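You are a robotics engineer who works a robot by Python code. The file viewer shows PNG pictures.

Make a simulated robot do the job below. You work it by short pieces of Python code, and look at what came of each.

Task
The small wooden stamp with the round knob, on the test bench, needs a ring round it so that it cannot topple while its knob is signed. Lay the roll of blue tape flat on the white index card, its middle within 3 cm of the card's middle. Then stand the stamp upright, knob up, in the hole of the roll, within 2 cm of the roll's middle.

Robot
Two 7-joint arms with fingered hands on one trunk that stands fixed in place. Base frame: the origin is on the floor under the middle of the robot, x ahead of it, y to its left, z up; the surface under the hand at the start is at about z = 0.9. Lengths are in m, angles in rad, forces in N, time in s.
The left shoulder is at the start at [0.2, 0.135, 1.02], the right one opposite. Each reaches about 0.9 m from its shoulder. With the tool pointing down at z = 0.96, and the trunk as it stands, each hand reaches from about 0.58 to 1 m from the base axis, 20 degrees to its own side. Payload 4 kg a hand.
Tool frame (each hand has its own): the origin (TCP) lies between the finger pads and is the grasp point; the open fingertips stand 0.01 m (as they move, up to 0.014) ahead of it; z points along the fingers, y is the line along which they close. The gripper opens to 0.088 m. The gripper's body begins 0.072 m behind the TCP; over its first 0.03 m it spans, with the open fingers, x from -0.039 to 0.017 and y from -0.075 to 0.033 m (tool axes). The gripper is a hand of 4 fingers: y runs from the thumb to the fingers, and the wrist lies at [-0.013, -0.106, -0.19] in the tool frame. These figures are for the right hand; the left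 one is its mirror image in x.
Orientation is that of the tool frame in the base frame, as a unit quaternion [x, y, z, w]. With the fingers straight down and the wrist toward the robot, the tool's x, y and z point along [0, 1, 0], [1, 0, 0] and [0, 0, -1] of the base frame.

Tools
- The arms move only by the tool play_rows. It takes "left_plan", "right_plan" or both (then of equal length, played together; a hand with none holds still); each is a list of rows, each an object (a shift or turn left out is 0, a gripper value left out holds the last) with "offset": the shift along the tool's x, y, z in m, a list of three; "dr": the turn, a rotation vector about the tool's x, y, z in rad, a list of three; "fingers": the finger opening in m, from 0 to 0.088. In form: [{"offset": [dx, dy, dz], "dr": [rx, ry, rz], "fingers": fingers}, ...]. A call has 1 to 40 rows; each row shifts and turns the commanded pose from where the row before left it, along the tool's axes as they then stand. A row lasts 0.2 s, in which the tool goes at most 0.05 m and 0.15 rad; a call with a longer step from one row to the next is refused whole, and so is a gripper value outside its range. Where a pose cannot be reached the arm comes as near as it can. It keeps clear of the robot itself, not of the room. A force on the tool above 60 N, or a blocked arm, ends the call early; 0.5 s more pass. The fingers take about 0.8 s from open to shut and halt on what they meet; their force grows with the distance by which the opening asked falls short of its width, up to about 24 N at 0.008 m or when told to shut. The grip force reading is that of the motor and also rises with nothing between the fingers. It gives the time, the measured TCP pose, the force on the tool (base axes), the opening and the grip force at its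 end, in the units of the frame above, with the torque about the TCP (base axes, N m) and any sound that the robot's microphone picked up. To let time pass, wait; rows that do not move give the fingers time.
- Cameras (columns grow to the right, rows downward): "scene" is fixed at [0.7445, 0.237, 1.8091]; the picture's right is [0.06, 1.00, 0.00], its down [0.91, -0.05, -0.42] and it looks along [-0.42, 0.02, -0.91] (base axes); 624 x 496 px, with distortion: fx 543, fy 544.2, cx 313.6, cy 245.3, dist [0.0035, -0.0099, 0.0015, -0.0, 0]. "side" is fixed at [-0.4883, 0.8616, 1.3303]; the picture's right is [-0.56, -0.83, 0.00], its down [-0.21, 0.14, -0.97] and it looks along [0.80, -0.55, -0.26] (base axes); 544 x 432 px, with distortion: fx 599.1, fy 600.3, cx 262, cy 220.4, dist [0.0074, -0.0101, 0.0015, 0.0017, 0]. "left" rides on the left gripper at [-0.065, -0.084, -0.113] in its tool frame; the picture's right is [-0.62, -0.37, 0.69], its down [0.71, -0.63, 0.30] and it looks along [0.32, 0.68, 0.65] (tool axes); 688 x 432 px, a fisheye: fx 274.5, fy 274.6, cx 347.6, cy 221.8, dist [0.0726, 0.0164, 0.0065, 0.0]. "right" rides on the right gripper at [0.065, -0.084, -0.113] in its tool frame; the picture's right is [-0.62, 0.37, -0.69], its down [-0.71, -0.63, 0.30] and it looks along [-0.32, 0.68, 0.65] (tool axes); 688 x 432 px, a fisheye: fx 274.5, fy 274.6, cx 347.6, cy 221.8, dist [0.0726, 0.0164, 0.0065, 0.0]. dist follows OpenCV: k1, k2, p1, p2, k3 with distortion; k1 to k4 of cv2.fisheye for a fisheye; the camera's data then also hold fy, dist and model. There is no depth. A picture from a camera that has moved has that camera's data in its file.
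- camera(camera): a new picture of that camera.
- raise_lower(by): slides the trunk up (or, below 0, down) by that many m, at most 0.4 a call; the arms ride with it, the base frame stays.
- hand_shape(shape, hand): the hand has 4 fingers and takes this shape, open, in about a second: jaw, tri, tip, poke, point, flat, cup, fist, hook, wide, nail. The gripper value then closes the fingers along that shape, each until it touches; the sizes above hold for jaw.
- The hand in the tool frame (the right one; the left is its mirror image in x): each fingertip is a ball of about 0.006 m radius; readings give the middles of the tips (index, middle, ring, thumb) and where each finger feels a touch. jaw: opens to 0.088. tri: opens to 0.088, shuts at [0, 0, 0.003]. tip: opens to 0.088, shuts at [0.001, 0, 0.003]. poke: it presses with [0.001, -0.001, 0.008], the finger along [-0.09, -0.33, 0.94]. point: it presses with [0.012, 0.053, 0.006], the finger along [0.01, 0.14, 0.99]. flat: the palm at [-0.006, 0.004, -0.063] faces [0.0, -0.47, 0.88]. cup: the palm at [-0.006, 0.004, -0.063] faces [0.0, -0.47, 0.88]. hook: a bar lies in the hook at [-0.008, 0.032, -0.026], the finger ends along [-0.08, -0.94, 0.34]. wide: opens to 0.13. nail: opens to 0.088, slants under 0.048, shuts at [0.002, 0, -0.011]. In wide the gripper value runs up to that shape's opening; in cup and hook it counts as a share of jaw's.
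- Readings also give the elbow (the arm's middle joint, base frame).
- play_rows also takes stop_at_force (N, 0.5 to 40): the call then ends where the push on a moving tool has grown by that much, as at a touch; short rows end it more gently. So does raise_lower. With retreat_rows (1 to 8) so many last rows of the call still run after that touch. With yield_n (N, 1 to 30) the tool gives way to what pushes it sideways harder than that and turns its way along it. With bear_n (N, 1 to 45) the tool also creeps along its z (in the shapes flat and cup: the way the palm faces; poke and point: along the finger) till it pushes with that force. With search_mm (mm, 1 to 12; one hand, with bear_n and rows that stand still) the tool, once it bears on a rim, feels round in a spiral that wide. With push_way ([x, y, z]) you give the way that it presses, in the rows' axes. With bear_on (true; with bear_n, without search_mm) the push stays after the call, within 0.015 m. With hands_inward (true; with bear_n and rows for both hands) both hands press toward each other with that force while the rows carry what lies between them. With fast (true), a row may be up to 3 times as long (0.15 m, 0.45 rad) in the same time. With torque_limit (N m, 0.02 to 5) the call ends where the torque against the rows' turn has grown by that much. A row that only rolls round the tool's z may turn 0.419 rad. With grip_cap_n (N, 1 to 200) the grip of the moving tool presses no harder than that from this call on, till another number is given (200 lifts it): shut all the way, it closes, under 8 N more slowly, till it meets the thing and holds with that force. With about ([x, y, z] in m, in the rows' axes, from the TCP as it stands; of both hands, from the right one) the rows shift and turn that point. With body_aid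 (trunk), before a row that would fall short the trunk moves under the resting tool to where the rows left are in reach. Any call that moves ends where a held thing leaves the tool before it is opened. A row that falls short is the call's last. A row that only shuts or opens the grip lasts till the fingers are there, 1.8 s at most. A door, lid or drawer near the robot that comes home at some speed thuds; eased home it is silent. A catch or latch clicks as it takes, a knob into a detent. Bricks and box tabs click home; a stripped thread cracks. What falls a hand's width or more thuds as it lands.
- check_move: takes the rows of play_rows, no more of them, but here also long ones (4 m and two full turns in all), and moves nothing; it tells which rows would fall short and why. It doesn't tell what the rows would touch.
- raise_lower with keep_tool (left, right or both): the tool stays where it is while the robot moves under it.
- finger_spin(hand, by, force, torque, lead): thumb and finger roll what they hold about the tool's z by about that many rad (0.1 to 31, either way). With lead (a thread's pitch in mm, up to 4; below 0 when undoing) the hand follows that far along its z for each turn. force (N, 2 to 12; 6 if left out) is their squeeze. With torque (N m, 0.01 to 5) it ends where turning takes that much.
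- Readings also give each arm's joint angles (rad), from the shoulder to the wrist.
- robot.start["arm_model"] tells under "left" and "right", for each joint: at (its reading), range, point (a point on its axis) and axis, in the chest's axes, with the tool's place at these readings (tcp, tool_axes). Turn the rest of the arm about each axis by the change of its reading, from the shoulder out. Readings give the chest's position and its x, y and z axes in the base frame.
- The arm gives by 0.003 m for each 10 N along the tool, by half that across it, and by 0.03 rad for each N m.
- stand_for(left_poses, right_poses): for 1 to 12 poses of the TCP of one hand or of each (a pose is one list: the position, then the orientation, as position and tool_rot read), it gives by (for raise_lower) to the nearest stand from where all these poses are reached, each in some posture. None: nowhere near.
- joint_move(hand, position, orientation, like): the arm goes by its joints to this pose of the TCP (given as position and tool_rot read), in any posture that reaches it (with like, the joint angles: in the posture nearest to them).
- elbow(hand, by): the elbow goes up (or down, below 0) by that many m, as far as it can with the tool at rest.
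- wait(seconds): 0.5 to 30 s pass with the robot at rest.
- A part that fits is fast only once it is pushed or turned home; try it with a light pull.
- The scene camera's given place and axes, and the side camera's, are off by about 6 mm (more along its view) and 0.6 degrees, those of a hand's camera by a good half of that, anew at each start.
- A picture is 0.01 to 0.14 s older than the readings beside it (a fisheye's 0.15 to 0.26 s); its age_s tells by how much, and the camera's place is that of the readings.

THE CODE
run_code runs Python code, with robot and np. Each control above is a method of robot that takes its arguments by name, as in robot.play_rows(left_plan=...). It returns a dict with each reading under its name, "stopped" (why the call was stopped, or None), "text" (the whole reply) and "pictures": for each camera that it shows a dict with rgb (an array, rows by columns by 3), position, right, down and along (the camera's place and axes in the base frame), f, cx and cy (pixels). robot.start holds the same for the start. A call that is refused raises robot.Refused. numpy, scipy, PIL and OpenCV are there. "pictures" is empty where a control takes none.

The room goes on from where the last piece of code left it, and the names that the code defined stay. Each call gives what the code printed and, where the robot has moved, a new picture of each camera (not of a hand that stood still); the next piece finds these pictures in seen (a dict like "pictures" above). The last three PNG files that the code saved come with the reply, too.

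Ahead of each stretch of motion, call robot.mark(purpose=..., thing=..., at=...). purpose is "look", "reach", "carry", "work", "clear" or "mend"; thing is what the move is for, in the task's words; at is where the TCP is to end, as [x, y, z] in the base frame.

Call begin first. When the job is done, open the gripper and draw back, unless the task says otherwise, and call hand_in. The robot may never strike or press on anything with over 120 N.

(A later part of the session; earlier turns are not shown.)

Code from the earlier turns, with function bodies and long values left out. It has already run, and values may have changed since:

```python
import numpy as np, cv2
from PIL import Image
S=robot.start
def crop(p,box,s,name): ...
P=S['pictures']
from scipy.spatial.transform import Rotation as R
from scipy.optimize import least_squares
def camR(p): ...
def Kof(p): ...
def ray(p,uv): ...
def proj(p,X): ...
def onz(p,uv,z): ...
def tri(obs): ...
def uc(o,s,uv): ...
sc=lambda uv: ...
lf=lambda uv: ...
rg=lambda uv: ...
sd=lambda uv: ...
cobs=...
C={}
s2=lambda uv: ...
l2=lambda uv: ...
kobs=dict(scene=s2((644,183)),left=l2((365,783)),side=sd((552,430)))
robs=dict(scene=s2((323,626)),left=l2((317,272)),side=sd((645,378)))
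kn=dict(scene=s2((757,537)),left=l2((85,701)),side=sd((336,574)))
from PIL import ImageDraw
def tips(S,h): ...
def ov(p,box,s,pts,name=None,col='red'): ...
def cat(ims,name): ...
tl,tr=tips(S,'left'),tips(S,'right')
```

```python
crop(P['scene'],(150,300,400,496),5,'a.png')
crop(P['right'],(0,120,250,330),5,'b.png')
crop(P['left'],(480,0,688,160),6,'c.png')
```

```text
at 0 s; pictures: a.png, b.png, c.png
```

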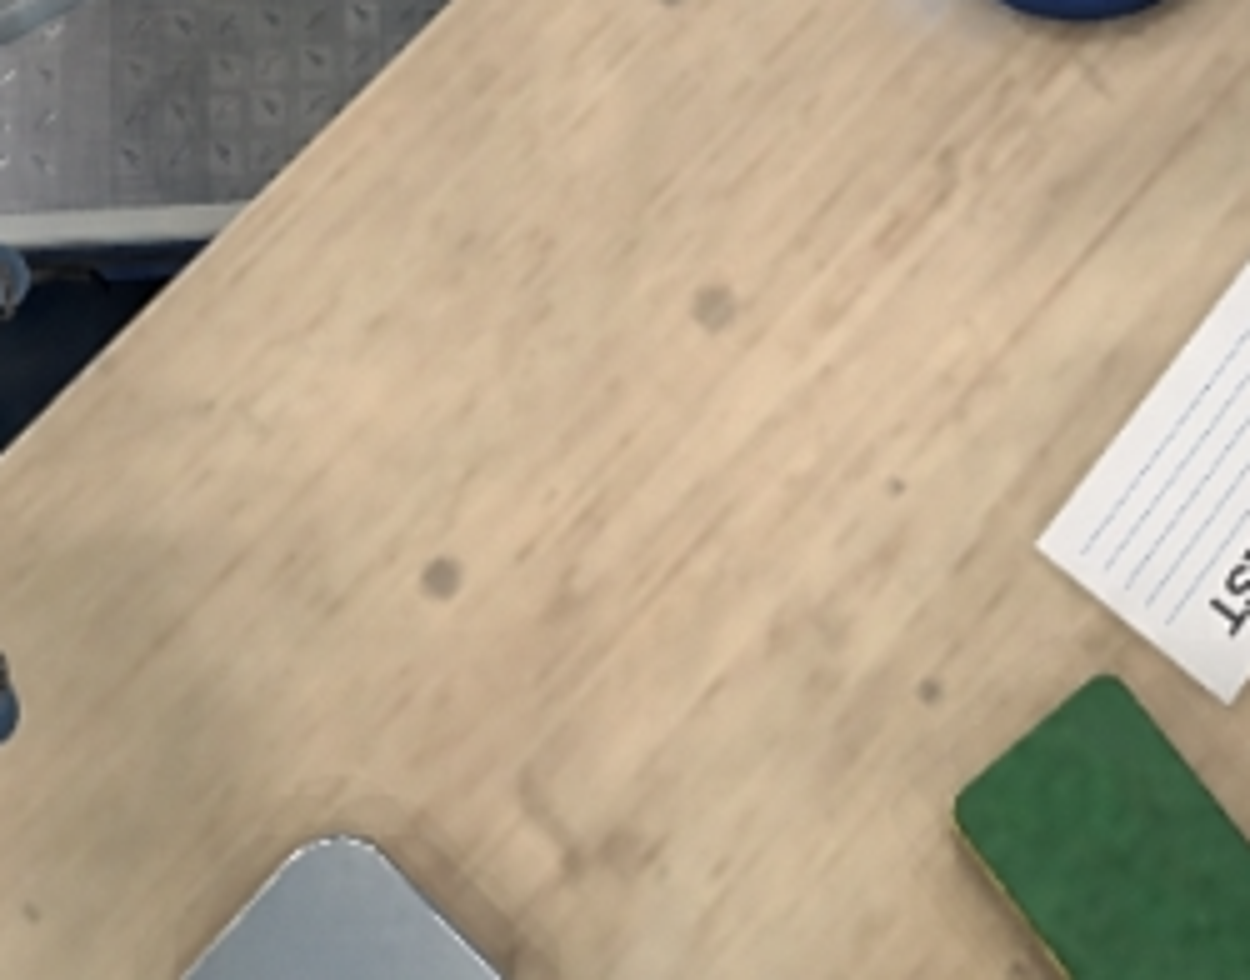

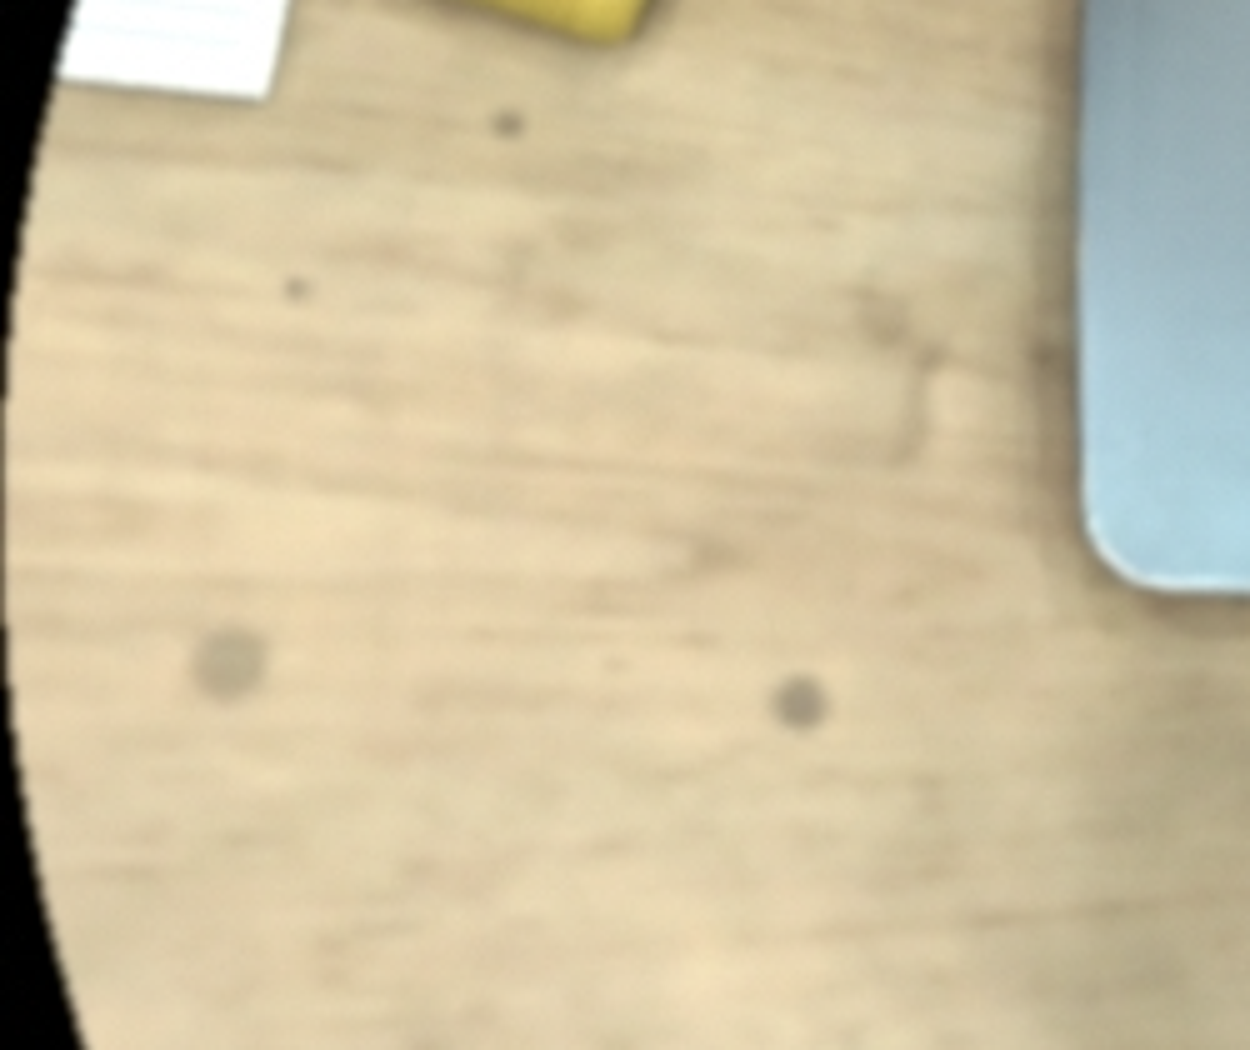

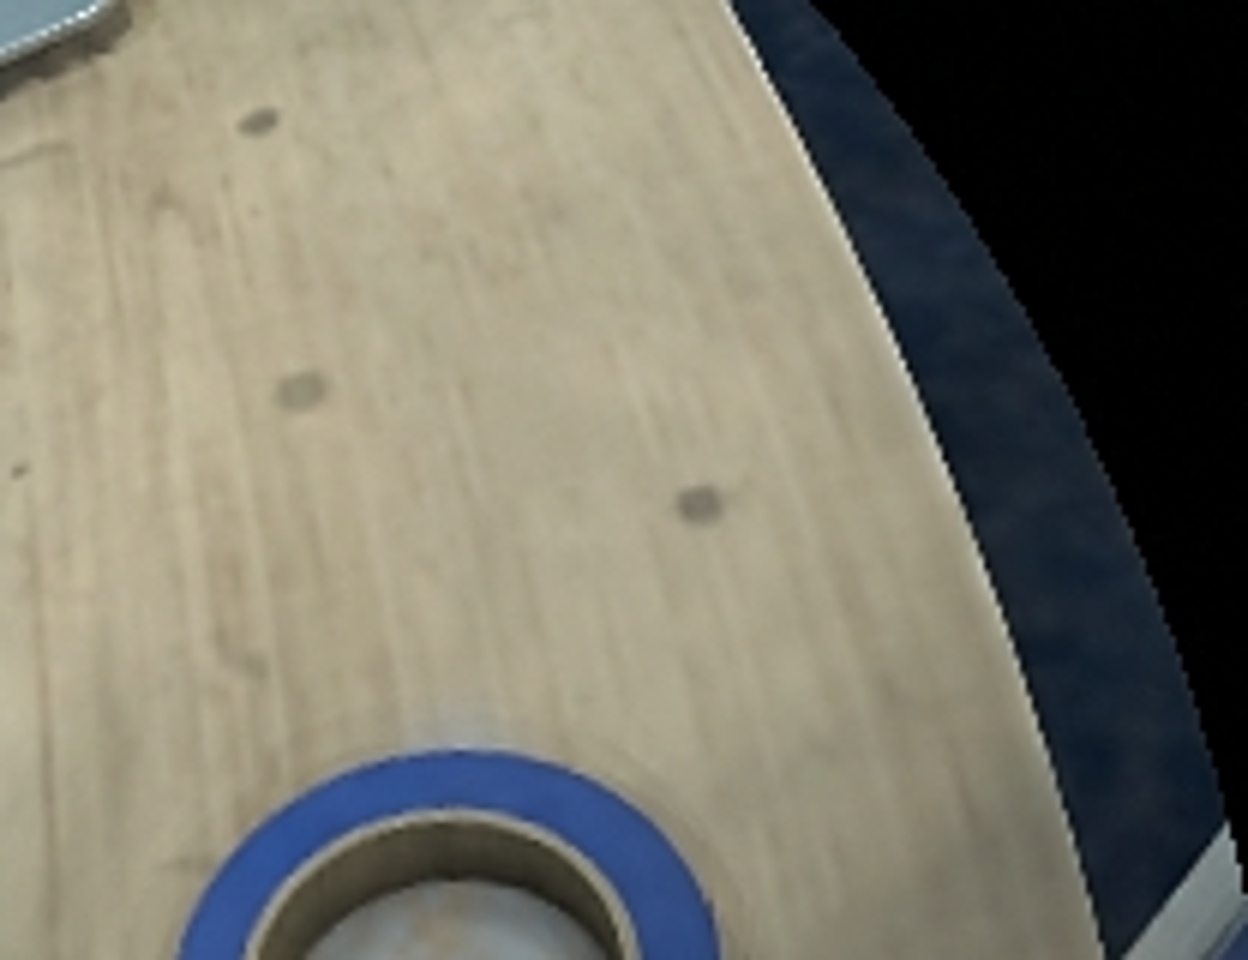

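```python
s3=lambda uv:uc((150,300),5,uv); r3=lambda uv:uc((0,120),5,uv); l3=lambda uv:uc((480,0),6,uv)
s4=lambda uv:uc((420,150),5,uv); d4=lambda uv:uc((0,290),6,uv); l4=lambda uv:uc((250,170),5,uv)
plane=dict(cobs)
plane.update(k1=dict(scene=s3((714,308)),right=r3((229,663)),left=l3((301,391)),side=sd((749,235))),
k2=dict(scene=s3((440,578)),right=r3((800,703)),left=l3((258,121)),side=sd((832,133))),
k3=dict(scene=s3((896,487)),right=r3((296,289)),left=l3((19,470))),
k4=dict(scene=s3((930,690)),right=r3((508,124)),side=sd((430,175))),
yTL=dict(scene=s4((755,528)),side=d4((92,433))),yBL=dict(scene=s4((568,408)),side=d4((388,456))),
yTR=dict(scene=s4((578,796)),side=d4((327,214)),left=l4((660,530))),yBR=dict(scene=s4((387,663)),side=d4((594,229)),left=l4((864,533))),
k5=dict(scene=s4((141,258)),side=d4((1060,424))),k6=dict(scene=s4((90,104)),left=np.array([577,394.])),k7=kn)
free=dict(knob=kobs,roll=robs)
tipobs=[('scene','left',3,uc((475,110),8,(148,165))),('scene','left',0,uc((475,110),8,(230,657))),('scene','right',0,uc((85,380),8,(495,505))),
('side','left',3,uc((100,120),8,(470,565))),('side','left',0,uc((100,120),8,(275,482))),('side','right',3,uc((250,90),8,(398,494))),('side','right',0,uc((250,90),8,(255,446))),
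('left','left',3,l4((735,897))),('left','left',0,l4((400,178))),('right','right',3,uc((270,170),5,(160,908))),('right','right',0,uc((270,170),5,(483,190)))]
cams=['scene','side','left','right']
def corr(p,v):
    q=dict(p);M=camR(p);q['position']=p['position']+v[:3]@M
    M2=R.from_rotvec(v[3:]).as_matrix()@M; q['right'],q['down'],q['along']=M2; return q
pk=list(plane);fk=list(free)
def unpack(x):
    cv={c:x[6*i:6*i+6] for i,c in enumerate(cams)};i=24
    zt=x[i];i+=1; off={0:x[i:i+3],3:x[i+3:i+6]};i+=6
    pts={}
    for k in pk: pts[k]=np.r_[x[i:i+2],zt];i+=2
    for k in fk: pts[k]=x[i:i+3];i+=3
    return cv,zt,off,pts
def res(x):
    cv,zt,off,pts=unpack(x);Q={c:corr(P[c],cv[c]) for c in cams};r=[]
    for k,o in {**plane,**free}.items():
        for c,uv in o.items(): r+=list((proj(Q[c],pts[k])[0]-uv)/(0.4 if k in plane else 0.8))
    for c,h,i,uv in tipobs:
        o=off[i]*([1,1,1] if h=='right' else [-1,1,1])
        X=np.array(S[h+'_position'])+R.from_quat(S[h+'_tool_rot']).apply(np.array(S[h+'_fingertips'][i])+o)
        r+=list((proj(Q[c],X)[0]-uv)/(1.0 if c in('scene','side') else 2.0))
    for c in cams:
        k=1 if c in('scene','side') else 0.55
        r+=list(cv[c]/(k*np.array([.004,.004,.007,.007,.007,.007])))
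    r+=list(off[0]/0.003)+list(off[3]/0.003)
    return np.array(r)
x0=np.r_[np.zeros(24),0.9,np.zeros(6),np.concatenate([onz(P['scene'],plane[k]['scene'],0.9)[0,:2] for k in pk]),[0.289,0.429,0.967,0.387,0.341,0.929]]
sol=least_squares(res,x0,x_scale=0.01);cv,zt,off,pts=unpack(sol.x)
cov=np.linalg.inv(sol.jac.T@sol.jac);sg=np.sqrt(np.diag(cov))
print(sol.cost,len(sol.fun),zt,sg[24],off);print({c:v.round(4) for c,v in cv.items()})
for k,v in pts.items():print(k,v.round(4))
print(sg[-6:]);print(np.linalg.norm(pts['TL']-pts['TR']),np.linalg.norm(pts['TL']-pts['BL']))
print(sol.fun.round(1))
Q={c:corr(P[c],cv[c]) for c in cams}
```

```text
73.32078330147002 154 0.9015853856782347 0.0019551900696955136 {0: array([-0.00121196,  0.00187808, -0.00260685]), 3: array([-0.0004293 ,  0.00074529, -0.00270009])}
{'scene': array([-0.0016, -0.0002,  0.0084,  0.0029,  0.012 , -0.002 ]), 'side': array([-0.0018, -0.005 ,  0.0014,  0.0039, -0.0025,  0.0136]), 'left': array([ 0.0006,  0.002 ,  0.0045,  0.0025, -0.006 ,  0.0004]), 'right': array([-0.002 ,  0.0008, -0.0001, -0.0003,  0.0012, -0.0008])}
TL [0.5772 0.4424 0.9016]
TR [0.671  0.3567 0.9016]
BL [0.525  0.386  0.9016]
BR [0.6194 0.3005 0.9016]
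k1 [0.5371 0.2015 0.9016]
k2 [0.6178 0.111  0.9016]
k3 [0.5979 0.2576 0.9016]
k4 [0.6606 0.2642 0.9016]
yTL [0.3758 0.7076 0.9016]
yBL [0.3246 0.651  0.9016]
yTR [0.4711 0.6229 0.9016]
yBR [0.4197 0.5657 0.9016]
k5 [0.2521 0.5062 0.9016]
k6 [0.1828 0.4973 0.9016]
k7 [0.3626 0.4524 0.9016]
knob [0.2903 0.4234 0.9627]
roll [0.3884 0.3355 0.9245]
[0.00165922 0.0009893  0.00212631 0.0017517  0.00099063 0.00224307]
0.12703324662477095 0.07685166785268666
[-0.5  0.4  0.4  0.7 -0.4 -0.   0.4  0.5  0.4  0.1 -1.3  0.1 -0.1  1.3
 -1.3  0.8 -0.   1.1 -0.4  1.   0.2  1.  -0.1  1.1  1.5  1.2 -0.   0.1
  0.7 -0.  -0.2 -0.4  0.1 -0.9  1.  -0.5  1.2 -0.3  0.5 -0.4  0.4 -0.4
  1.1  0.   0.1 -0.5 -0.2 -0.5  0.  -1.1  0.3  0.1 -0.4 -0.6  1.5 -2.2
 -0.5 -0.  -0.4 -0.1 -1.3  0.3 -0.9  0.5  1.1 -0.2  1.2 -0.7 -0.3  0.1
 -0.7  0.8 -0.4  1.1  0.2  0.3  0.2 -0.6 -0.1 -0.9 -0.  -1.  -0.2 -0.4
  0.4 -0.1  0.2  0.2  0.1 -1.1  0.2 -0.3 -0.  -0.3 -0.   0.3 -0.2 -0.8
 -0.6 -0.5 -0.   0.8 -0.   0.1  0.6 -0.1 -1.  -1.5  0.8 -0.  -0.1 -0.5
  1.6  1.1 -8.1  2.  -0.2 -0.7 -0.3  0.5  0.1  0.2  0.2  1.8 -0.4 -0.
  1.2  0.4  1.7 -0.3 -0.5 -1.2  0.2  0.6 -0.4  1.9  0.3  0.9  1.2  0.6
 -1.6  0.1 -0.9  0.4 -0.  -0.1  0.3 -0.2 -0.4  0.6 -0.9 -0.1  0.2 -0.9]
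at 0 s; pictures: none, as the robot has not moved
```

```python
tipobs=[t for t in tipobs if not(t[0]=='side' and t[1]=='right' and t[2]==0)]
sol=least_squares(res,sol.x,x_scale=0.01);cv,zt,off,pts=unpack(sol.x)
Q={c:corr(P[c],cv[c]) for c in cams}
print(sol.cost,zt,off);print({c:v.round(4) for c,v in cv.items()})
card=np.mean([pts[k] for k in('TL','TR','BL','BR')],0);print('card',card,pts['knob'],pts['roll'])
zr=pts['roll'][2]
for nm,c,f,us in [('outer','scene',s2,[(98,628),(548,628),(322,418),(322,838)]),('inner','scene',s2,[(168,626),(478,626),(322,481),(322,772)]),
  ('outer','left',l2,[(95,290),(551,260),(335,74),(310,481)]),('inner','left',l2,[(158,283),(476,262),(325,131),(310,413)])]:
    X=onz(Q[c],[f(u) for u in us],zr);print(nm,c,np.linalg.norm(X[:,:2]-pts['roll'][:2],axis=1).round(4))
# stamp base top corners
for o in [dict(left=l2((313,683)),scene=s2((586,375))),dict(left=l2((440,682)),scene=s2((503,320)),side=sd((634,553))),dict(left=l2((304,948)),scene=s2((729,222)),side=sd((474,636))),dict(left=l2((438,952)),side=sd((581,643)))]:
    print(tri([(Q[c],uv) for c,uv in o.items()]))
def circ(c,r,z,n=36):
    a=np.linspace(0,2*np.pi,n,endpoint=False);return np.c_[c[0]+r*np.cos(a),c[1]+r*np.sin(a),np.full(n,z)]
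rc=pts['roll']
M=np.r_[circ(rc,0.055,zr),circ(rc,0.055,zt),circ(rc,0.038,zr)]
ov(Q['scene'],(320,180,460,320),7,M,'a.png');ov(Q['side'],(180,260,280,360),9,M,'b.png');ov(Q['left'],(490,110,630,320),5,M,'c.png')
```

```text
30.663504772256275 0.9028764929825293 {0: array([ 0.00018335,  0.00232215, -0.00270258]), 3: array([-0.00019492, -0.00014042, -0.00315214])}
{'scene': array([-0.0023,  0.0029,  0.0091, -0.002 ,  0.0118, -0.0032]), 'side': array([-0.0024, -0.0039,  0.0007,  0.0025, -0.0048,  0.0107]), 'left': array([ 0.0007,  0.0017,  0.003 ,  0.0018, -0.0063, -0.0006]), 'right': array([-0.0021,  0.0009, -0.0012,  0.0016,  0.0009,  0.0011])}
card [0.59670038 0.37021876 0.90287649] [0.2892885  0.42268861 0.963478  ] [0.38724021 0.33470138 0.92543396]
outer scene [0.0554 0.0562 0.056  0.0564]
inner scene [0.038  0.0389 0.0384 0.0395]
outer left [0.0564 0.0553 0.0574 0.0549]
inner left [0.0397 0.0383 0.04   0.0378]
(array([0.32039893, 0.41047919, 0.91851779]), [array([ 0.2, -0.1]), array([0.1, 0. ])])
(array([0.30112899, 0.39080553, 0.91577092]), [array([-0.4, -0.2]), array([-0.3, -0.3]), array([-0.2,  0.2])])
(array([0.27814393, 0.45332031, 0.91734779]), [array([0.4, 0.4]), array([-0.1,  0.2]), array([-0.2, -0.2])])
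(array([0.25874838, 0.432377  , 0.91730366]), [array([ 0.3, -0.1]), array([-0.2,  0. ])])
at 0 s; pictures: a.png, b.png, c.png
```

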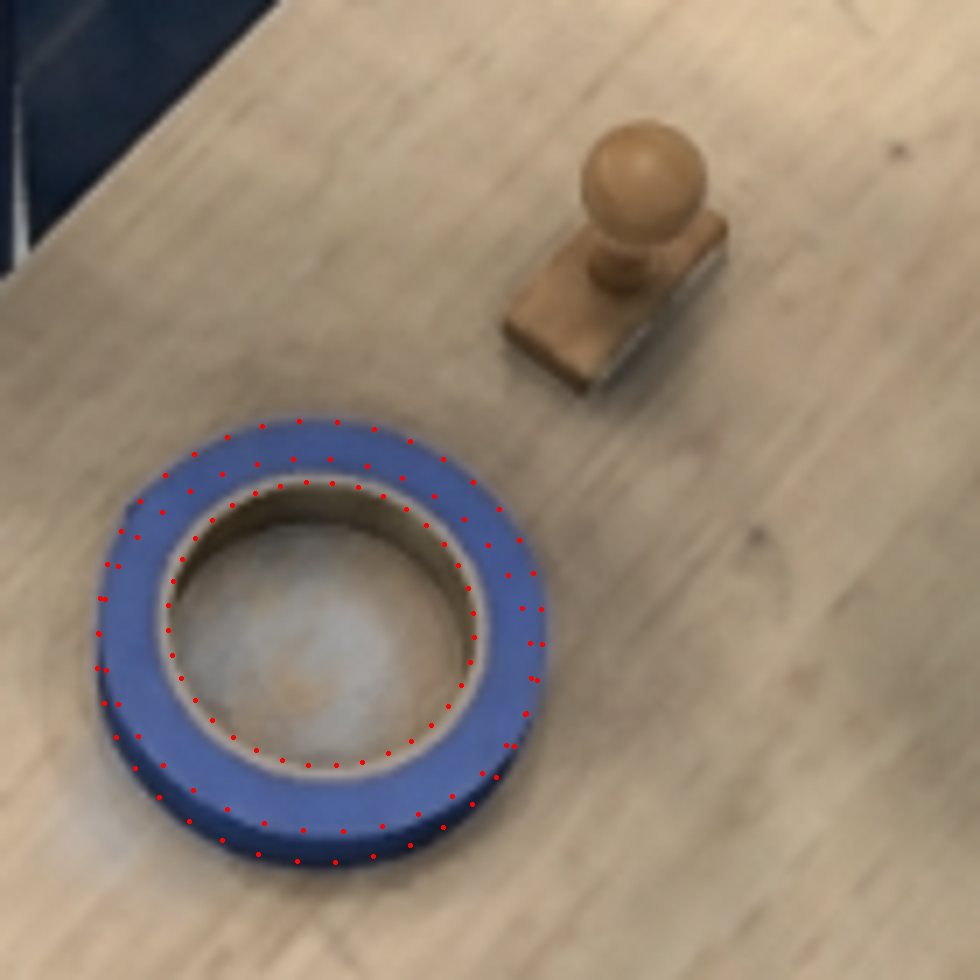

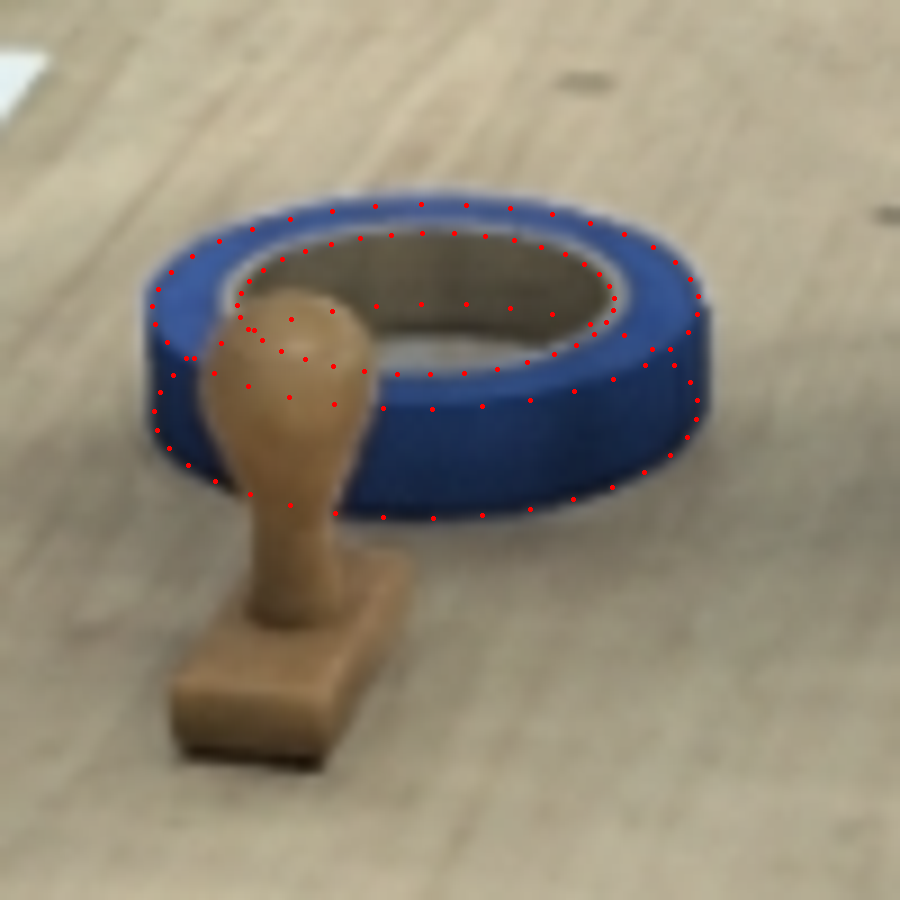

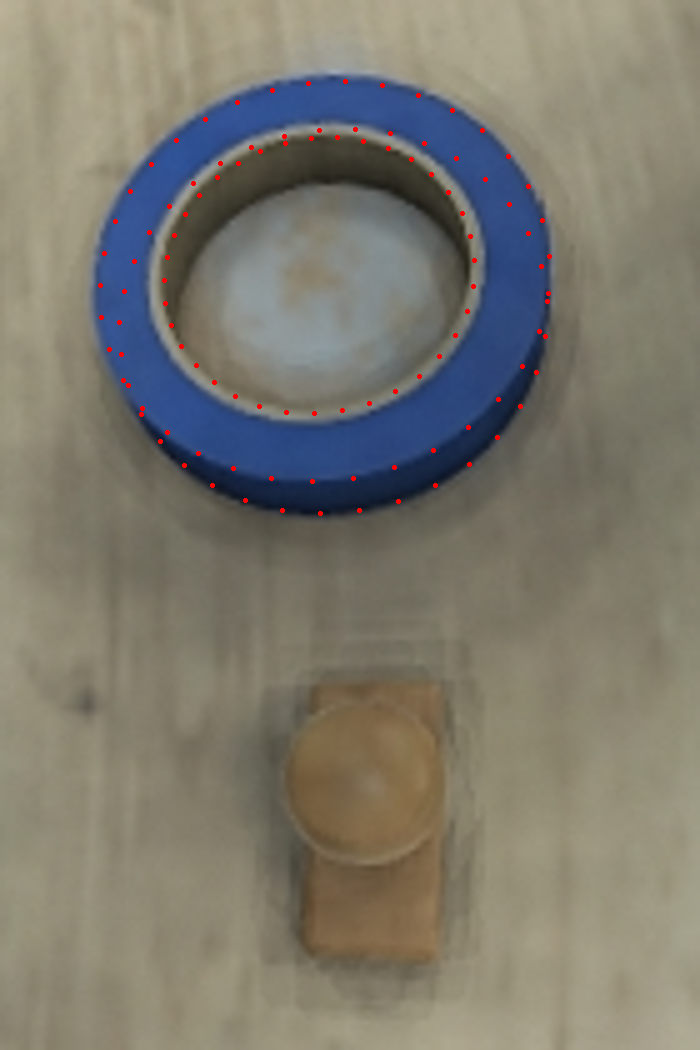

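```python
print('sponge',onz(Q['scene'],[(371,434),(340,461),(411,483)],zt+0.028).round(3))
print('beaker',onz(Q['scene'],[(522,490),(560,462)],zt).round(3), onz(Q['side'],[(32,275)],zt))
def Rdown(yaw):
    c,s=np.cos(yaw),np.sin(yaw)
    return R.from_matrix(np.array([[-s,c,0],[c,s,0],[0,0,-1]]).T)
def rows_from(p0,R0,poses):
    rows=[]
    for ps in poses:
        p,Rr=ps[0],ps[1]
        r=dict(offset=[float(v) for v in R0.inv().apply(np.array(p)-p0)],dr=[float(v) for v in (R0.inv()*Rr).as_rotvec()])
        if len(ps)>2 and ps[2] is not None: r['fingers']=float(ps[2])
        rows.append(r);p0,R0=np.array(p),Rr
    return rows
p0=np.array(S['left_position']);R0=R.from_quat(S['left_tool_rot'])
stamp=np.array([0.2895,0.4222,0.9635]);rc=pts['roll'].copy()
d=np.radians
def ydir(y):return np.array([np.cos(y),np.sin(y),0])
for y1,y2,y3,y4 in [(0,0,-45,0),(-20,10,-45,-10),(-30,20,-45,-30)]:
    a=rc+0.047*ydir(d(y1));b=card+0.047*ydir(d(y2))
    W=[([*a[:2],0.97],Rdown(d(y1))),([*a[:2],0.914],Rdown(d(y1))),([*a[:2],0.95],Rdown(d(y1))),([*b[:2],0.95],Rdown(d(y2))),([*b[:2],0.914],Rdown(d(y2))),([*b[:2],1.0],Rdown(d(y2))),
       ([*stamp[:2],1.02],Rdown(d(y3))),(stamp,Rdown(d(y3))),([*stamp[:2],1.02],Rdown(d(y3))),([*card[:2],1.02],Rdown(d(y4))),([*card[:2],0.963],Rdown(d(y4))),([*card[:2],1.08],Rdown(d(y4)))]
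    r=robot.check_move(left_plan=rows_from(p0,R0,W));print(y1,y2,y3,y4,r['text'])
```

```text
sponge [[0.66  0.316 0.931]
 [0.695 0.266 0.931]
 [0.73  0.368 0.931]]
beaker [[0.749 0.536 0.903]
 [0.714 0.603 0.903]] [[0.73787884 0.59081666 0.90287649]]
0 0 -45 0 left hand would fall short: row 2 (row 2: joint 4 at its end (1 is at the shoulder); short by 0.015 m and 0.0 rad; another posture of the arm reaches the last pose; with body_aid the robot looks for a place from which the rows are in reach)
left fingertips at the last pose, as now bent (base frame): [[0.645, 0.365, 1.08], [0.646, 0.379, 1.079], [0.646, 0.393, 1.082], [0.546, 0.37, 1.081]]
-20 10 -45 -10 every row is in reach
left fingertips at the last pose, as now bent (base frame): [[0.643, 0.357, 1.08], [0.646, 0.37, 1.079], [0.649, 0.384, 1.082], [0.546, 0.379, 1.081]]
-30 20 -45 -30 every row is in reach
left fingertips at the last pose, as now bent (base frame): [[0.636, 0.342, 1.08], [0.643, 0.353, 1.079], [0.65, 0.365, 1.082], [0.552, 0.395, 1.081]]
at 0 s; pictures: scene, side
```

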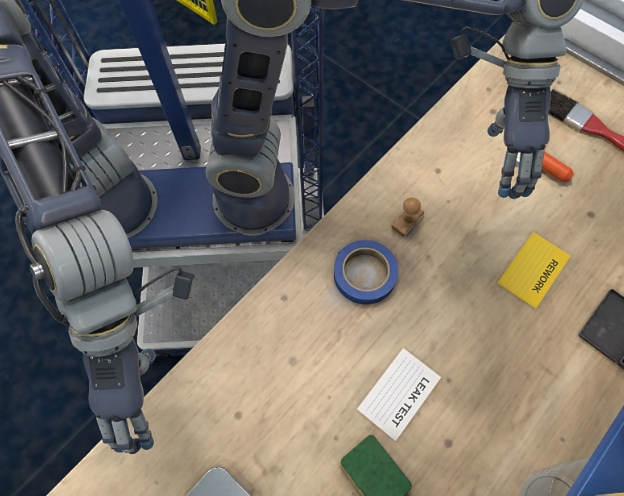

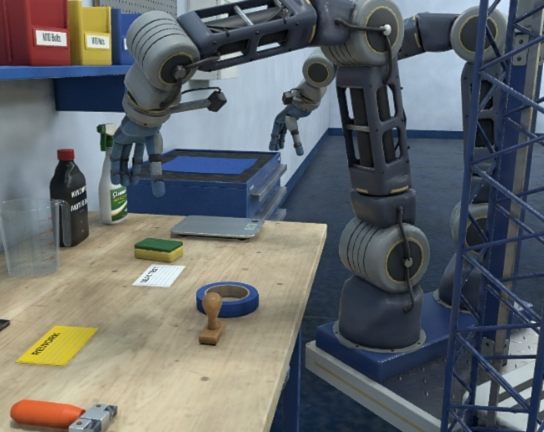

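```python
from scipy.interpolate import splprep, splev
from scipy.special import comb
cur=dict(p=p0.copy(),R=R0,w=0.088,yaw=0.0)
def path(ctrl,yaw1,w1=None,vmax=0.04,n=None,wspan=(0,1),yspan=(0,1)):
    """Bezier through control points from the commanded pose, eased."""
    Cp=np.array([cur['p']]+[np.array(c,float) for c in ctrl]);k=len(Cp)-1
    t=np.linspace(0,1,400);B=sum(comb(k,i)*((1-t)**(k-i)*t**i)[:,None]*Cp[i] for i in range(k+1))
    s=np.r_[0,np.cumsum(np.linalg.norm(np.diff(B,axis=0),axis=1))];L=s[-1]
    if n is None: n=max(2,int(np.ceil(1.5*L/vmax)),int(np.ceil(1.5*abs(yaw1-cur['yaw'])/0.12/(yspan[1]-yspan[0]))))
    out=[]
    for i in range(1,n+1):
        u=i/n;e=u*u*(3-2*u)
        p=np.array([np.interp(e*L,s,B[:,j]) for j in range(3)])
        uy=np.clip((u-yspan[0])/(yspan[1]-yspan[0]),0,1);ey=uy*uy*(3-2*uy)
        w=None if w1 is None else cur['w']+(w1-cur['w'])*np.clip((u-wspan[0])/(wspan[1]-wspan[0]),0,1)
        out.append((p,Rdown(cur['yaw']+(yaw1-cur['yaw'])*ey),w))
    return out
def show(r):
    for k in ['stopped','time','left_position','left_tool_rot','left_ft_force','left_wrist_torque','left_width','left_gripper_force','left_fingertips','left_joint angles']: print(k,r.get(k))
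    for k in r:
        if k not in S: print(k,r[k])
def go(poses,yaw1,**kw):
    global last
    rows=rows_from(cur['p'],cur['R'],poses)
    last=robot.play_rows(left_plan=rows,**kw)
    if last['stopped']:
        cur['p']=np.array(last['left_position']);cur['R']=R.from_quat(last['left_tool_rot'])
    else:
        cur['p']=poses[-1][0].copy();cur['R']=poses[-1][1]
    cur['yaw']=yaw1
    ws=[q[2] for q in poses if len(q)>2 and q[2] is not None]
    if ws: cur['w']=ws[-1]
    print(last['text']);print('cmd',cur['p'].round(4));return last
y1=d(-25)
def xdir(y):return Rdown(y).apply([1,0,0])
g1=rc+0.047*ydir(y1)-0.001*xdir(y1);g1[2]=0.914
pre=np.r_[g1[:2],0.965]
ps=path([[*(0.3*p0[:2]+0.7*g1[:2]),1.10],[*g1[:2],1.03],pre],y1,0.046,wspan=(0.1,0.8))
print(len(ps),robot.check_move(left_plan=rows_from(cur['p'],cur['R'],ps))['text'])
robot.mark(purpose='reach',thing='roll of blue tape',at=[float(v) for v in g1])
r=robot.hand_shape(shape='tri',hand='left');print(r['left_fingertips'],r['left_position'])
r=go(ps,y1)
```

```text
12 every row is in reach
left fingertips at the last pose, as now bent (base frame): [[0.471, 0.289, 0.964], [0.478, 0.301, 0.963], [0.483, 0.314, 0.966], [0.383, 0.335, 0.965]]
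[[-0.0068, 0.0487, 0.0018], [0.0072, 0.0502, 0.0028], [0.0209, -0.0069, -0.0421], [0.0001, -0.0493, 0.0004]] [0.327, 0.5126, 1.1531]
time: 4.5
left_position: [0.4278, 0.3119, 0.9673]
left_tool_rot: [0.844, 0.537, 0.001, 0.001]
left_ft_force: [-0.4, 0.2, -0.4]
left_wrist_torque: [0.0, 0.01, 0.02]
left_width: 0.0459
left_gripper_force: 0.0
left_shape: tri
left_fingertips: [[-0.0068, 0.029, 0.0023], [0.0067, 0.0293, 0.0032], [0.0209, -0.0062, -0.0451], [0.0, -0.0299, 0.0021]]
left_joint angles: [1.112, 0.003, 0.068, 2.447, 0.911, 0.864, -2.154]
left_elbow: [0.2191, 0.1685, 1.3812]
right_position: [0.6225, 0.0314, 1.1334]
right_tool_rot: [0.708, 0.707, 0.0, 0.0]
right_ft_force: [0.5, 0.2, 0.2]
right_wrist_torque: [-0.01, 0.03, -0.02]
right_width: 0.0879
right_gripper_force: 0.1
right_shape: jaw
right_fingertips: [[0.0051, 0.0484, 0.0019], [-0.0086, 0.0497, 0.0035], [-0.0233, 0.0502, 0.0001], [-0.0005, -0.0508, 0.0013]]
right_joint angles: [-0.733, -0.009, -0.279, 1.871, -0.41, 0.728, 0.684]
right_elbow: [0.2302, -0.1202, 1.3818]
left joints allow a turn about the tool's z of: [3.316, -0.349]
trunk travel left (down, up): [-0.475, 0.295]
chest position: [0.201, 0.0005, 1.0203]
chest axes: [[1.0, 0.0, -0.0011], [0.0, 1.0, -0.0002], [0.0011, 0.0002, 1.0]]
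cmd [0.4294 0.3139 0.965 ]
at 5 s; pictures: scene, left, side
```

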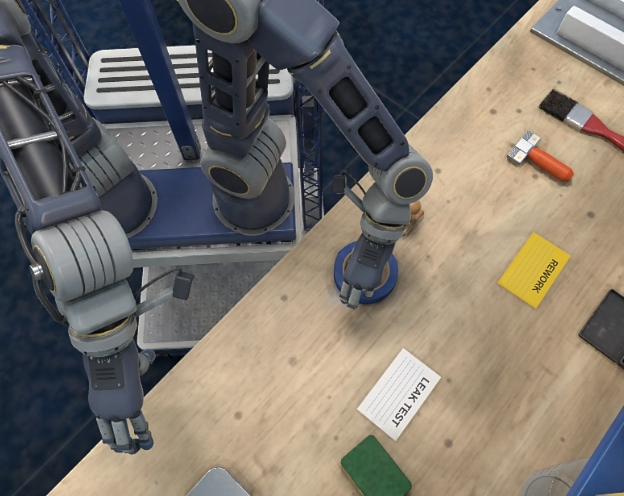

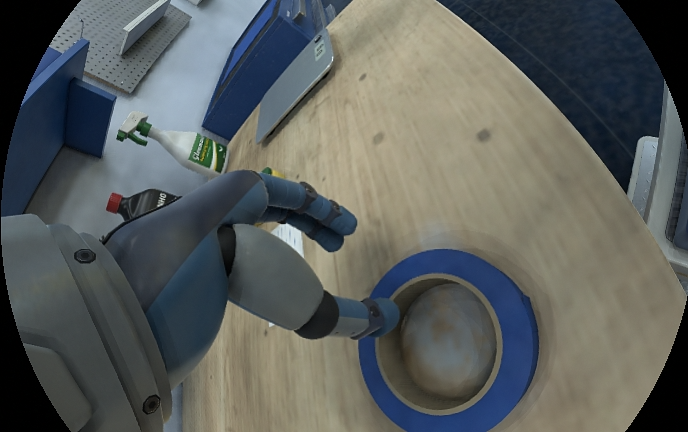

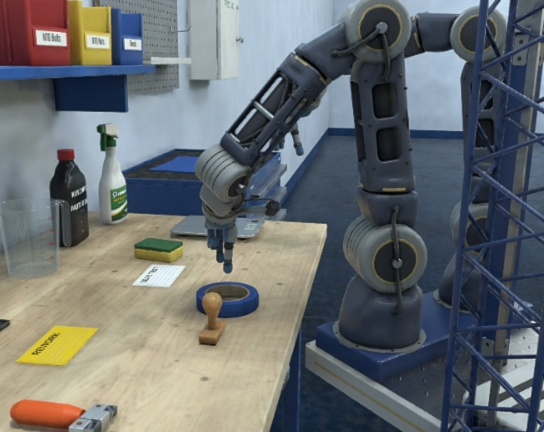

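```python
P1={c:seen[c] for c in seen};S1=last
print(seen['left']['position'],seen['left']['age_s'])
Q1={c:corr(seen[c],cv[c]) for c in ('scene','side','left')}
M=np.r_[circ(rc,0.056,zr),circ(rc,0.056,zt),circ(rc,0.038,zr),circ(rc,0.038,zt),[pts['k1'],pts['k2']]]
ov(Q1['left'],(330,60,570,432),3,M,'a.png')
t=tips(last,'left')
cat([ov(Q1['scene'],(320,240,410,330),8,t),ov(Q1['side'],(185,220,275,330),7,t)],'b.png')
```

```text
[0.3256 0.2895 1.0789] 0.185
at 5 s; pictures: a.png, b.png
```

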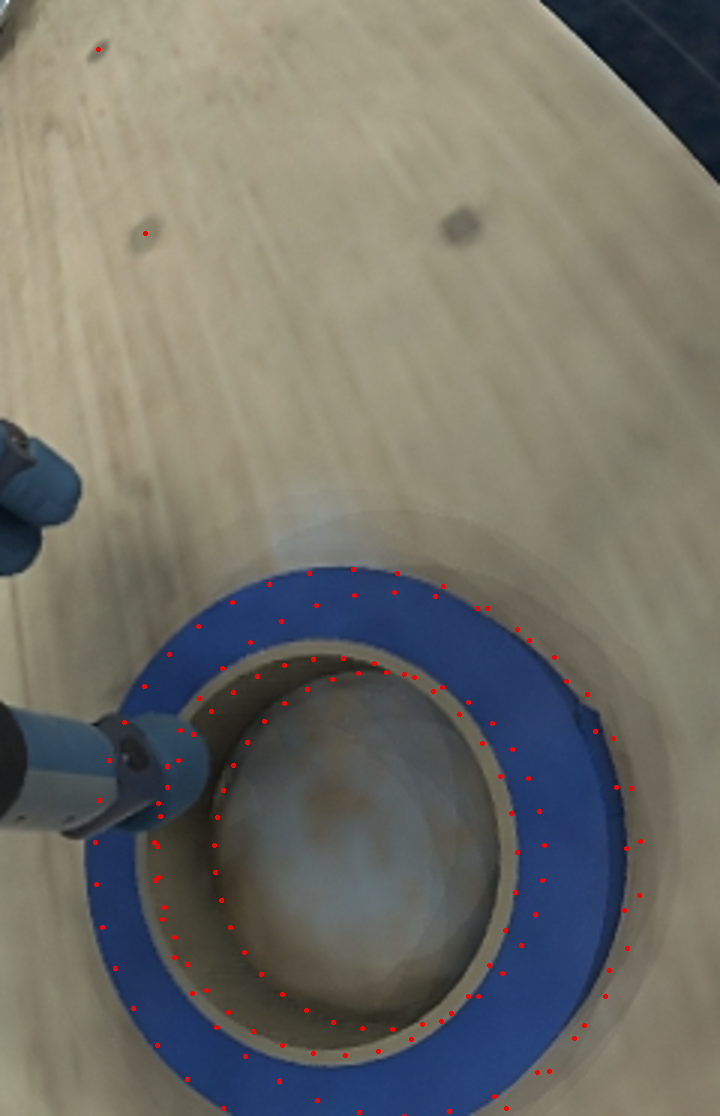

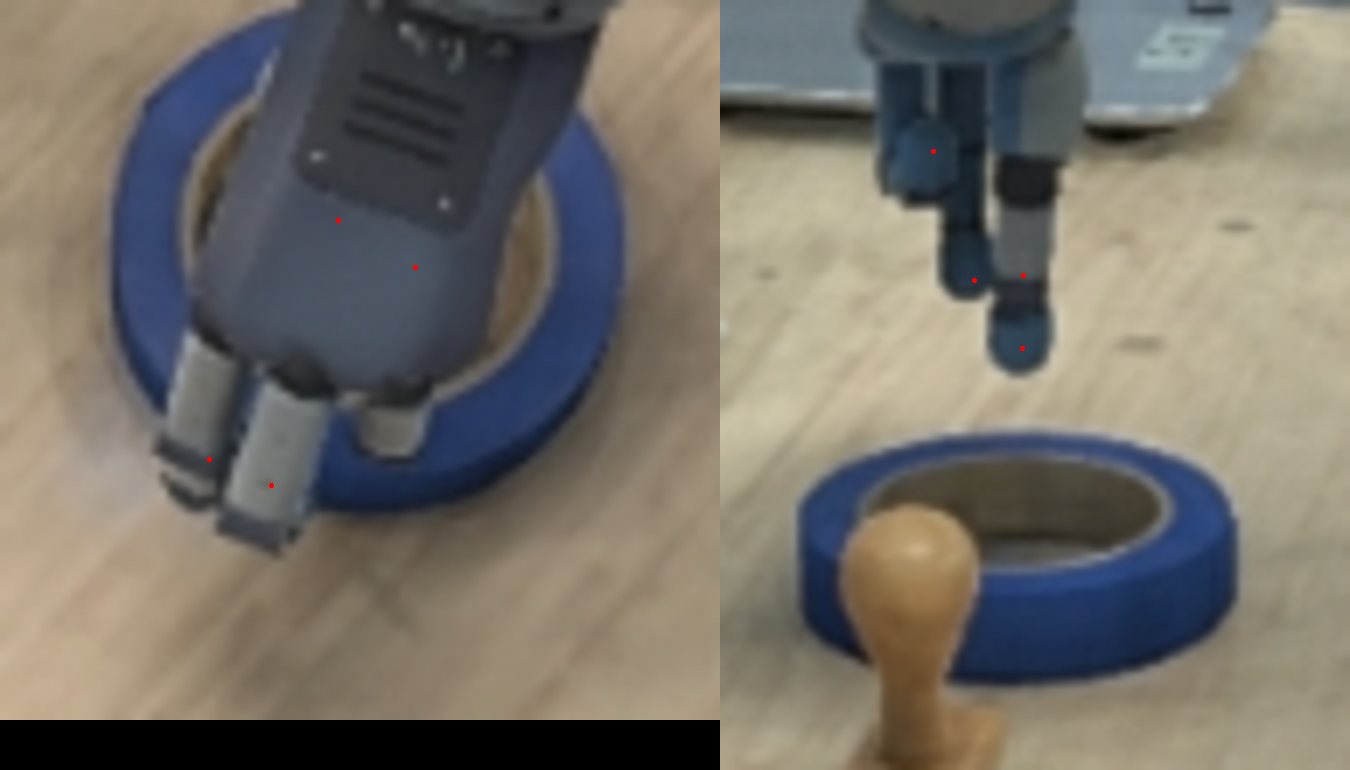

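```python
from scipy.ndimage import map_coordinates, gaussian_filter1d
def blue(p):
    a=p['rgb'].astype(float);return (a[...,2]-a[...,0])
def rim(q,c,z,r0,dr=0.007,n=48,sign=1,thr=35):
    B=blue(q);out=[]
    for a in np.linspace(0,2*np.pi,n,endpoint=False):
        rr=np.linspace(r0-dr,r0+dr,57);X=np.c_[c[0]+rr*np.cos(a),c[1]+rr*np.sin(a),np.full(57,z)]
        u=proj(q,X)
        if u.min()<1 or u[:,0].max()>B.shape[1]-2 or u[:,1].max()>B.shape[0]-2: continue
        v=map_coordinates(B,[u[:,1],u[:,0]],order=1)*sign
        lo,hi=v[:8].mean(),v[-8:].mean()
        if hi-lo<thr: continue
        k=np.where((v[:-1]<(lo+hi)/2)&(v[1:]>=(lo+hi)/2))[0]
        if len(k)!=1: continue
        k=k[0];f=((lo+hi)/2-v[k])/(v[k+1]-v[k]);out.append(u[k]+f*(u[k+1]-u[k]))
    return np.array(out)
views=dict(P);views['left1']=P1['left'];vcam={c:c for c in cams};vcam['left1']='left'
rims={'scene':rim(Q['scene'],rc,zr,0.041),'left':rim(Q['left'],rc,zr,0.041),'left1':rim(Q1['left'],rc,zr,0.041)}
for k,u in rims.items():
    q=corr(views[k],cv[vcam[k]]);X=onz(q,u,zr)
    f=least_squares(lambda x:np.linalg.norm(X[:,:2]-x[:2],axis=1)-x[2],[*rc[:2],0.041],loss='soft_l1',f_scale=0.0003);print(k,len(u),f.x.round(4),np.abs(f.fun).max())
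    rims[k]=u[np.abs(f.fun)<0.001]
n1=lambda uv:uc((330,60),3,uv)
plane['k1']['left1']=n1((145,234));plane['k2']['left1']=n1((98,51))
plane['k8']=dict(left1=n1((461,227)),left=l3((699,505)),scene=np.array([284,297.]))
im=ov(P['scene'],(270,285,300,310),20,[]);im.save('a.png')
```

```text
scene 48 [0.3878 0.3348 0.0415] 0.0004223867652584992
left 48 [0.3887 0.3344 0.0413] 0.0002609492317438289
left1 43 [0.3903 0.3354 0.0413] 0.0002019792339537571
at 5 s; pictures: a.png
```

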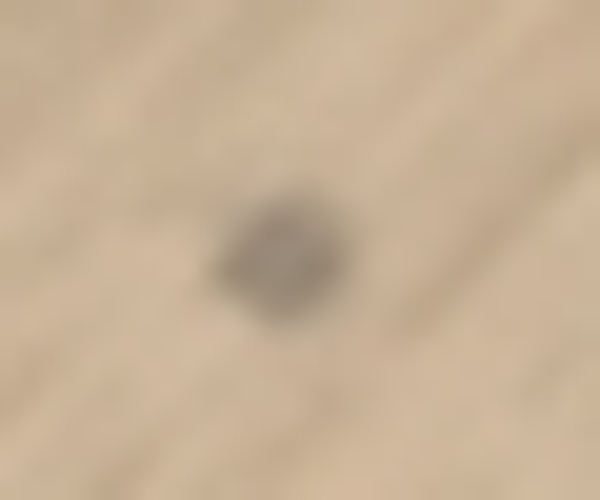

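```python
plane['k8']['scene']=uc((270,285),20,(284,260))
free=dict(knob=kobs)
free['b1']=dict(left=l2((313,683)),scene=s2((586,375)))
states={'left':S,'right':S}
def BA(x0=None):
    global pk,fk
    pk=list(plane);fk=list(free)
    def res2(x):
        cv,zt,off,pts=unpack(x[:-4]);rx=x[-4:]
        Qv={v:corr(views[v],cv[vcam[v]]) for v in views};r=[]
        for k,o in {**plane,**free}.items():
            for c,uv in o.items(): r+=list((proj(Qv[c],pts[k])[0]-uv)/(0.4 if k in plane else 0.8))
        for c,h,i,uv in tipobs:
            o=off[i]*([1,1,1] if h=='right' else [-1,1,1])
            X=np.array(S[h+'_position'])+R.from_quat(S[h+'_tool_rot']).apply(np.array(S[h+'_fingertips'][i])+o)
            r+=list((proj(Qv[c],X)[0]-uv)/(1.0 if c in('scene','side') else 2.0))
        for v,u in rims.items():
            X=onz(Qv[v],u,rx[2]);r+=list((np.linalg.norm(X[:,:2]-rx[:2],axis=1)-rx[3])/0.001)
        r+=list((proj(Qv['side'],rx[:3])[0]-robs['side'])/0.6)
        for c in cams:
            k=1 if c in('scene','side') else 0.55
            r+=list(cv[c]/(k*np.array([.004,.004,.007,.007,.007,.007])))
        r+=list(off[0]/0.003)+list(off[3]/0.003)
        return np.array(r)
    x0=np.r_[np.concatenate([cv[c] for c in cams]),zt,np.zeros(6),np.concatenate([onz(Q['scene'],plane[k]['scene'],zt)[0,:2] for k in pk]),
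       np.concatenate([tri([(corr(views[c],cv[vcam[c]]),uv) for c,uv in free[k].items()])[0] for k in fk]),0.389,0.335,0.926,0.0413]
    return least_squares(res2,x0,x_scale=0.01)
sol=BA();cv,zt,off,pts=unpack(sol.x[:-4]);rx=sol.x[-4:]
sg=np.sqrt(np.diag(np.linalg.inv(sol.jac.T@sol.jac)))
card=np.mean([pts[k] for k in('TL','TR','BL','BR')],0)
print(sol.cost,np.abs(sol.fun).max(),zt,sg[24],rx,sg[-4:],card,pts['knob']);print({c:v.round(4) for c,v in cv.items()})
Q={c:corr(P[c],cv[c]) for c in cams}
```

```text
35.953910636182336 1.812951823872453 0.9029504785294479 0.0015991224673157743 [0.38916151 0.33427661 0.92657966 0.04126125] [0.00110852 0.00050721 0.00158431 0.00012054] [0.59757169 0.37021493 0.90295048] [0.28976272 0.42198551 0.96354448]
{'scene': array([-0.0025,  0.0031,  0.0089, -0.0012,  0.012 , -0.0015]), 'side': array([-0.0013, -0.0043,  0.0015,  0.0025, -0.0034,  0.0115]), 'left': array([ 0.0015,  0.0007,  0.0021,  0.0035, -0.0034,  0.0008]), 'right': array([-0.0021,  0.0007, -0.0007, -0.0001, -0.0001,  0.0008])}
at 5 s; pictures: none, as the robot has not moved
```

```python
rc=rx[:3].copy()
g1=rc+0.047*ydir(y1);g1[2]=0.916
cur['p']=np.array(last['left_position'])
robot.mark(purpose='reach',thing='roll of blue tape',at=[float(v) for v in g1])
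ps=path([g1],y1,0.040,n=5)
r=go(ps,y1)
assert not r['stopped'] and np.linalg.norm(np.array(r['left_position'])-g1)<0.004
r=go([(cur['p'],cur['R'],0.0)],y1,grip_cap_n=20)
```

```text
time: 6.0
left_position: [0.4331, 0.3163, 0.9138]
left_tool_rot: [0.844, 0.537, 0.0, 0.001]
left_ft_force: [1.0, -0.7, -0.1]
left_wrist_torque: [0.01, 0.01, 0.04]
left_width: 0.0404
left_gripper_force: 0.1
left_shape: tri
left_fingertips: [[-0.0073, 0.0259, 0.0037], [0.0082, 0.0261, 0.0033], [0.0209, -0.0062, -0.0451], [-0.0006, -0.0263, 0.0031]]
left_joint angles: [1.105, 0.157, 0.073, 2.494, 1.066, 0.742, -2.372]
left_elbow: [0.2424, 0.216, 1.3712]
right_position: [0.6225, 0.0314, 1.1334]
right_tool_rot: [0.708, 0.707, 0.0, 0.0]
right_ft_force: [0.2, -0.3, 0.2]
right_wrist_torque: [-0.02, 0.03, -0.02]
right_width: 0.0879
right_gripper_force: 0.1
right_shape: jaw
right_fingertips: [[0.0051, 0.0484, 0.0019], [-0.0086, 0.0497, 0.0035], [-0.0233, 0.0502, 0.0001], [-0.0005, -0.0508, 0.0013]]
right_joint angles: [-0.733, -0.009, -0.279, 1.871, -0.41, 0.728, 0.684]
right_elbow: [0.2302, -0.1202, 1.3818]
left joints allow a turn about the tool's z of: [3.491, -0.175]
trunk travel left (down, up): [-0.475, 0.295]
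chest position: [0.201, 0.0006, 1.0203]
chest axes: [[1.0, 0.0, -0.0011], [0.0, 1.0, -0.0003], [0.0011, 0.0003, 1.0]]
cmd [0.4318 0.3144 0.916 ]
time: 7.9
left_position: [0.4331, 0.3167, 0.9136]
left_tool_rot: [0.844, 0.537, 0.0, 0.001]
left_ft_force: [-0.3, 0.7, 0.8]
left_mean force: [0.26, 0.1, 0.2]
left_wrist_torque: [0.0, -0.04, 0.01]
left_width: 0.0087
left_gripper_force: 20.8
left_shape: tri
left_fingertips: [[-0.0073, 0.0104, 0.0039], [0.0082, 0.0084, 0.0034], [0.0212, -0.0063, -0.0502], [0.0, -0.0138, 0.0025]]
left_touch: [[-0.0077, 0.0066, 0.0039], [0.0082, 0.0062, 0.0029], -, [0.0002, -0.01, 0.0022]]
left_joint angles: [1.105, 0.157, 0.073, 2.492, 1.068, 0.742, -2.375]
left_elbow: [0.2437, 0.2199, 1.3713]
right_position: [0.6226, 0.0315, 1.1334]
right_tool_rot: [0.708, 0.707, 0.0, 0.0]
right_ft_force: [0.1, -0.2, -0.2]
right_mean force: [0.15, 0.11, 0.03]
right_wrist_torque: [-0.02, -0.01, 0.03]
right_width: 0.0879
right_gripper_force: 0.1
right_shape: jaw
right_fingertips: [[0.0051, 0.0484, 0.0019], [-0.0086, 0.0497, 0.0035], [-0.0233, 0.0502, 0.0001], [-0.0005, -0.0508, 0.0013]]
right_joint angles: [-0.733, -0.009, -0.279, 1.871, -0.41, 0.728, 0.684]
right_elbow: [0.2302, -0.1202, 1.3818]
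left joints allow a turn about the tool's z of: [3.491, -0.175]
trunk travel left (down, up): [-0.475, 0.295]
chest position: [0.201, 0.0006, 1.0203]
chest axes: [[1.0, 0.0, -0.0011], [0.0, 1.0, -0.0003], [0.0011, 0.0003, 1.0]]
cmd [0.4318 0.3144 0.916 ]
at 8 s; pictures: scene, left, side
```

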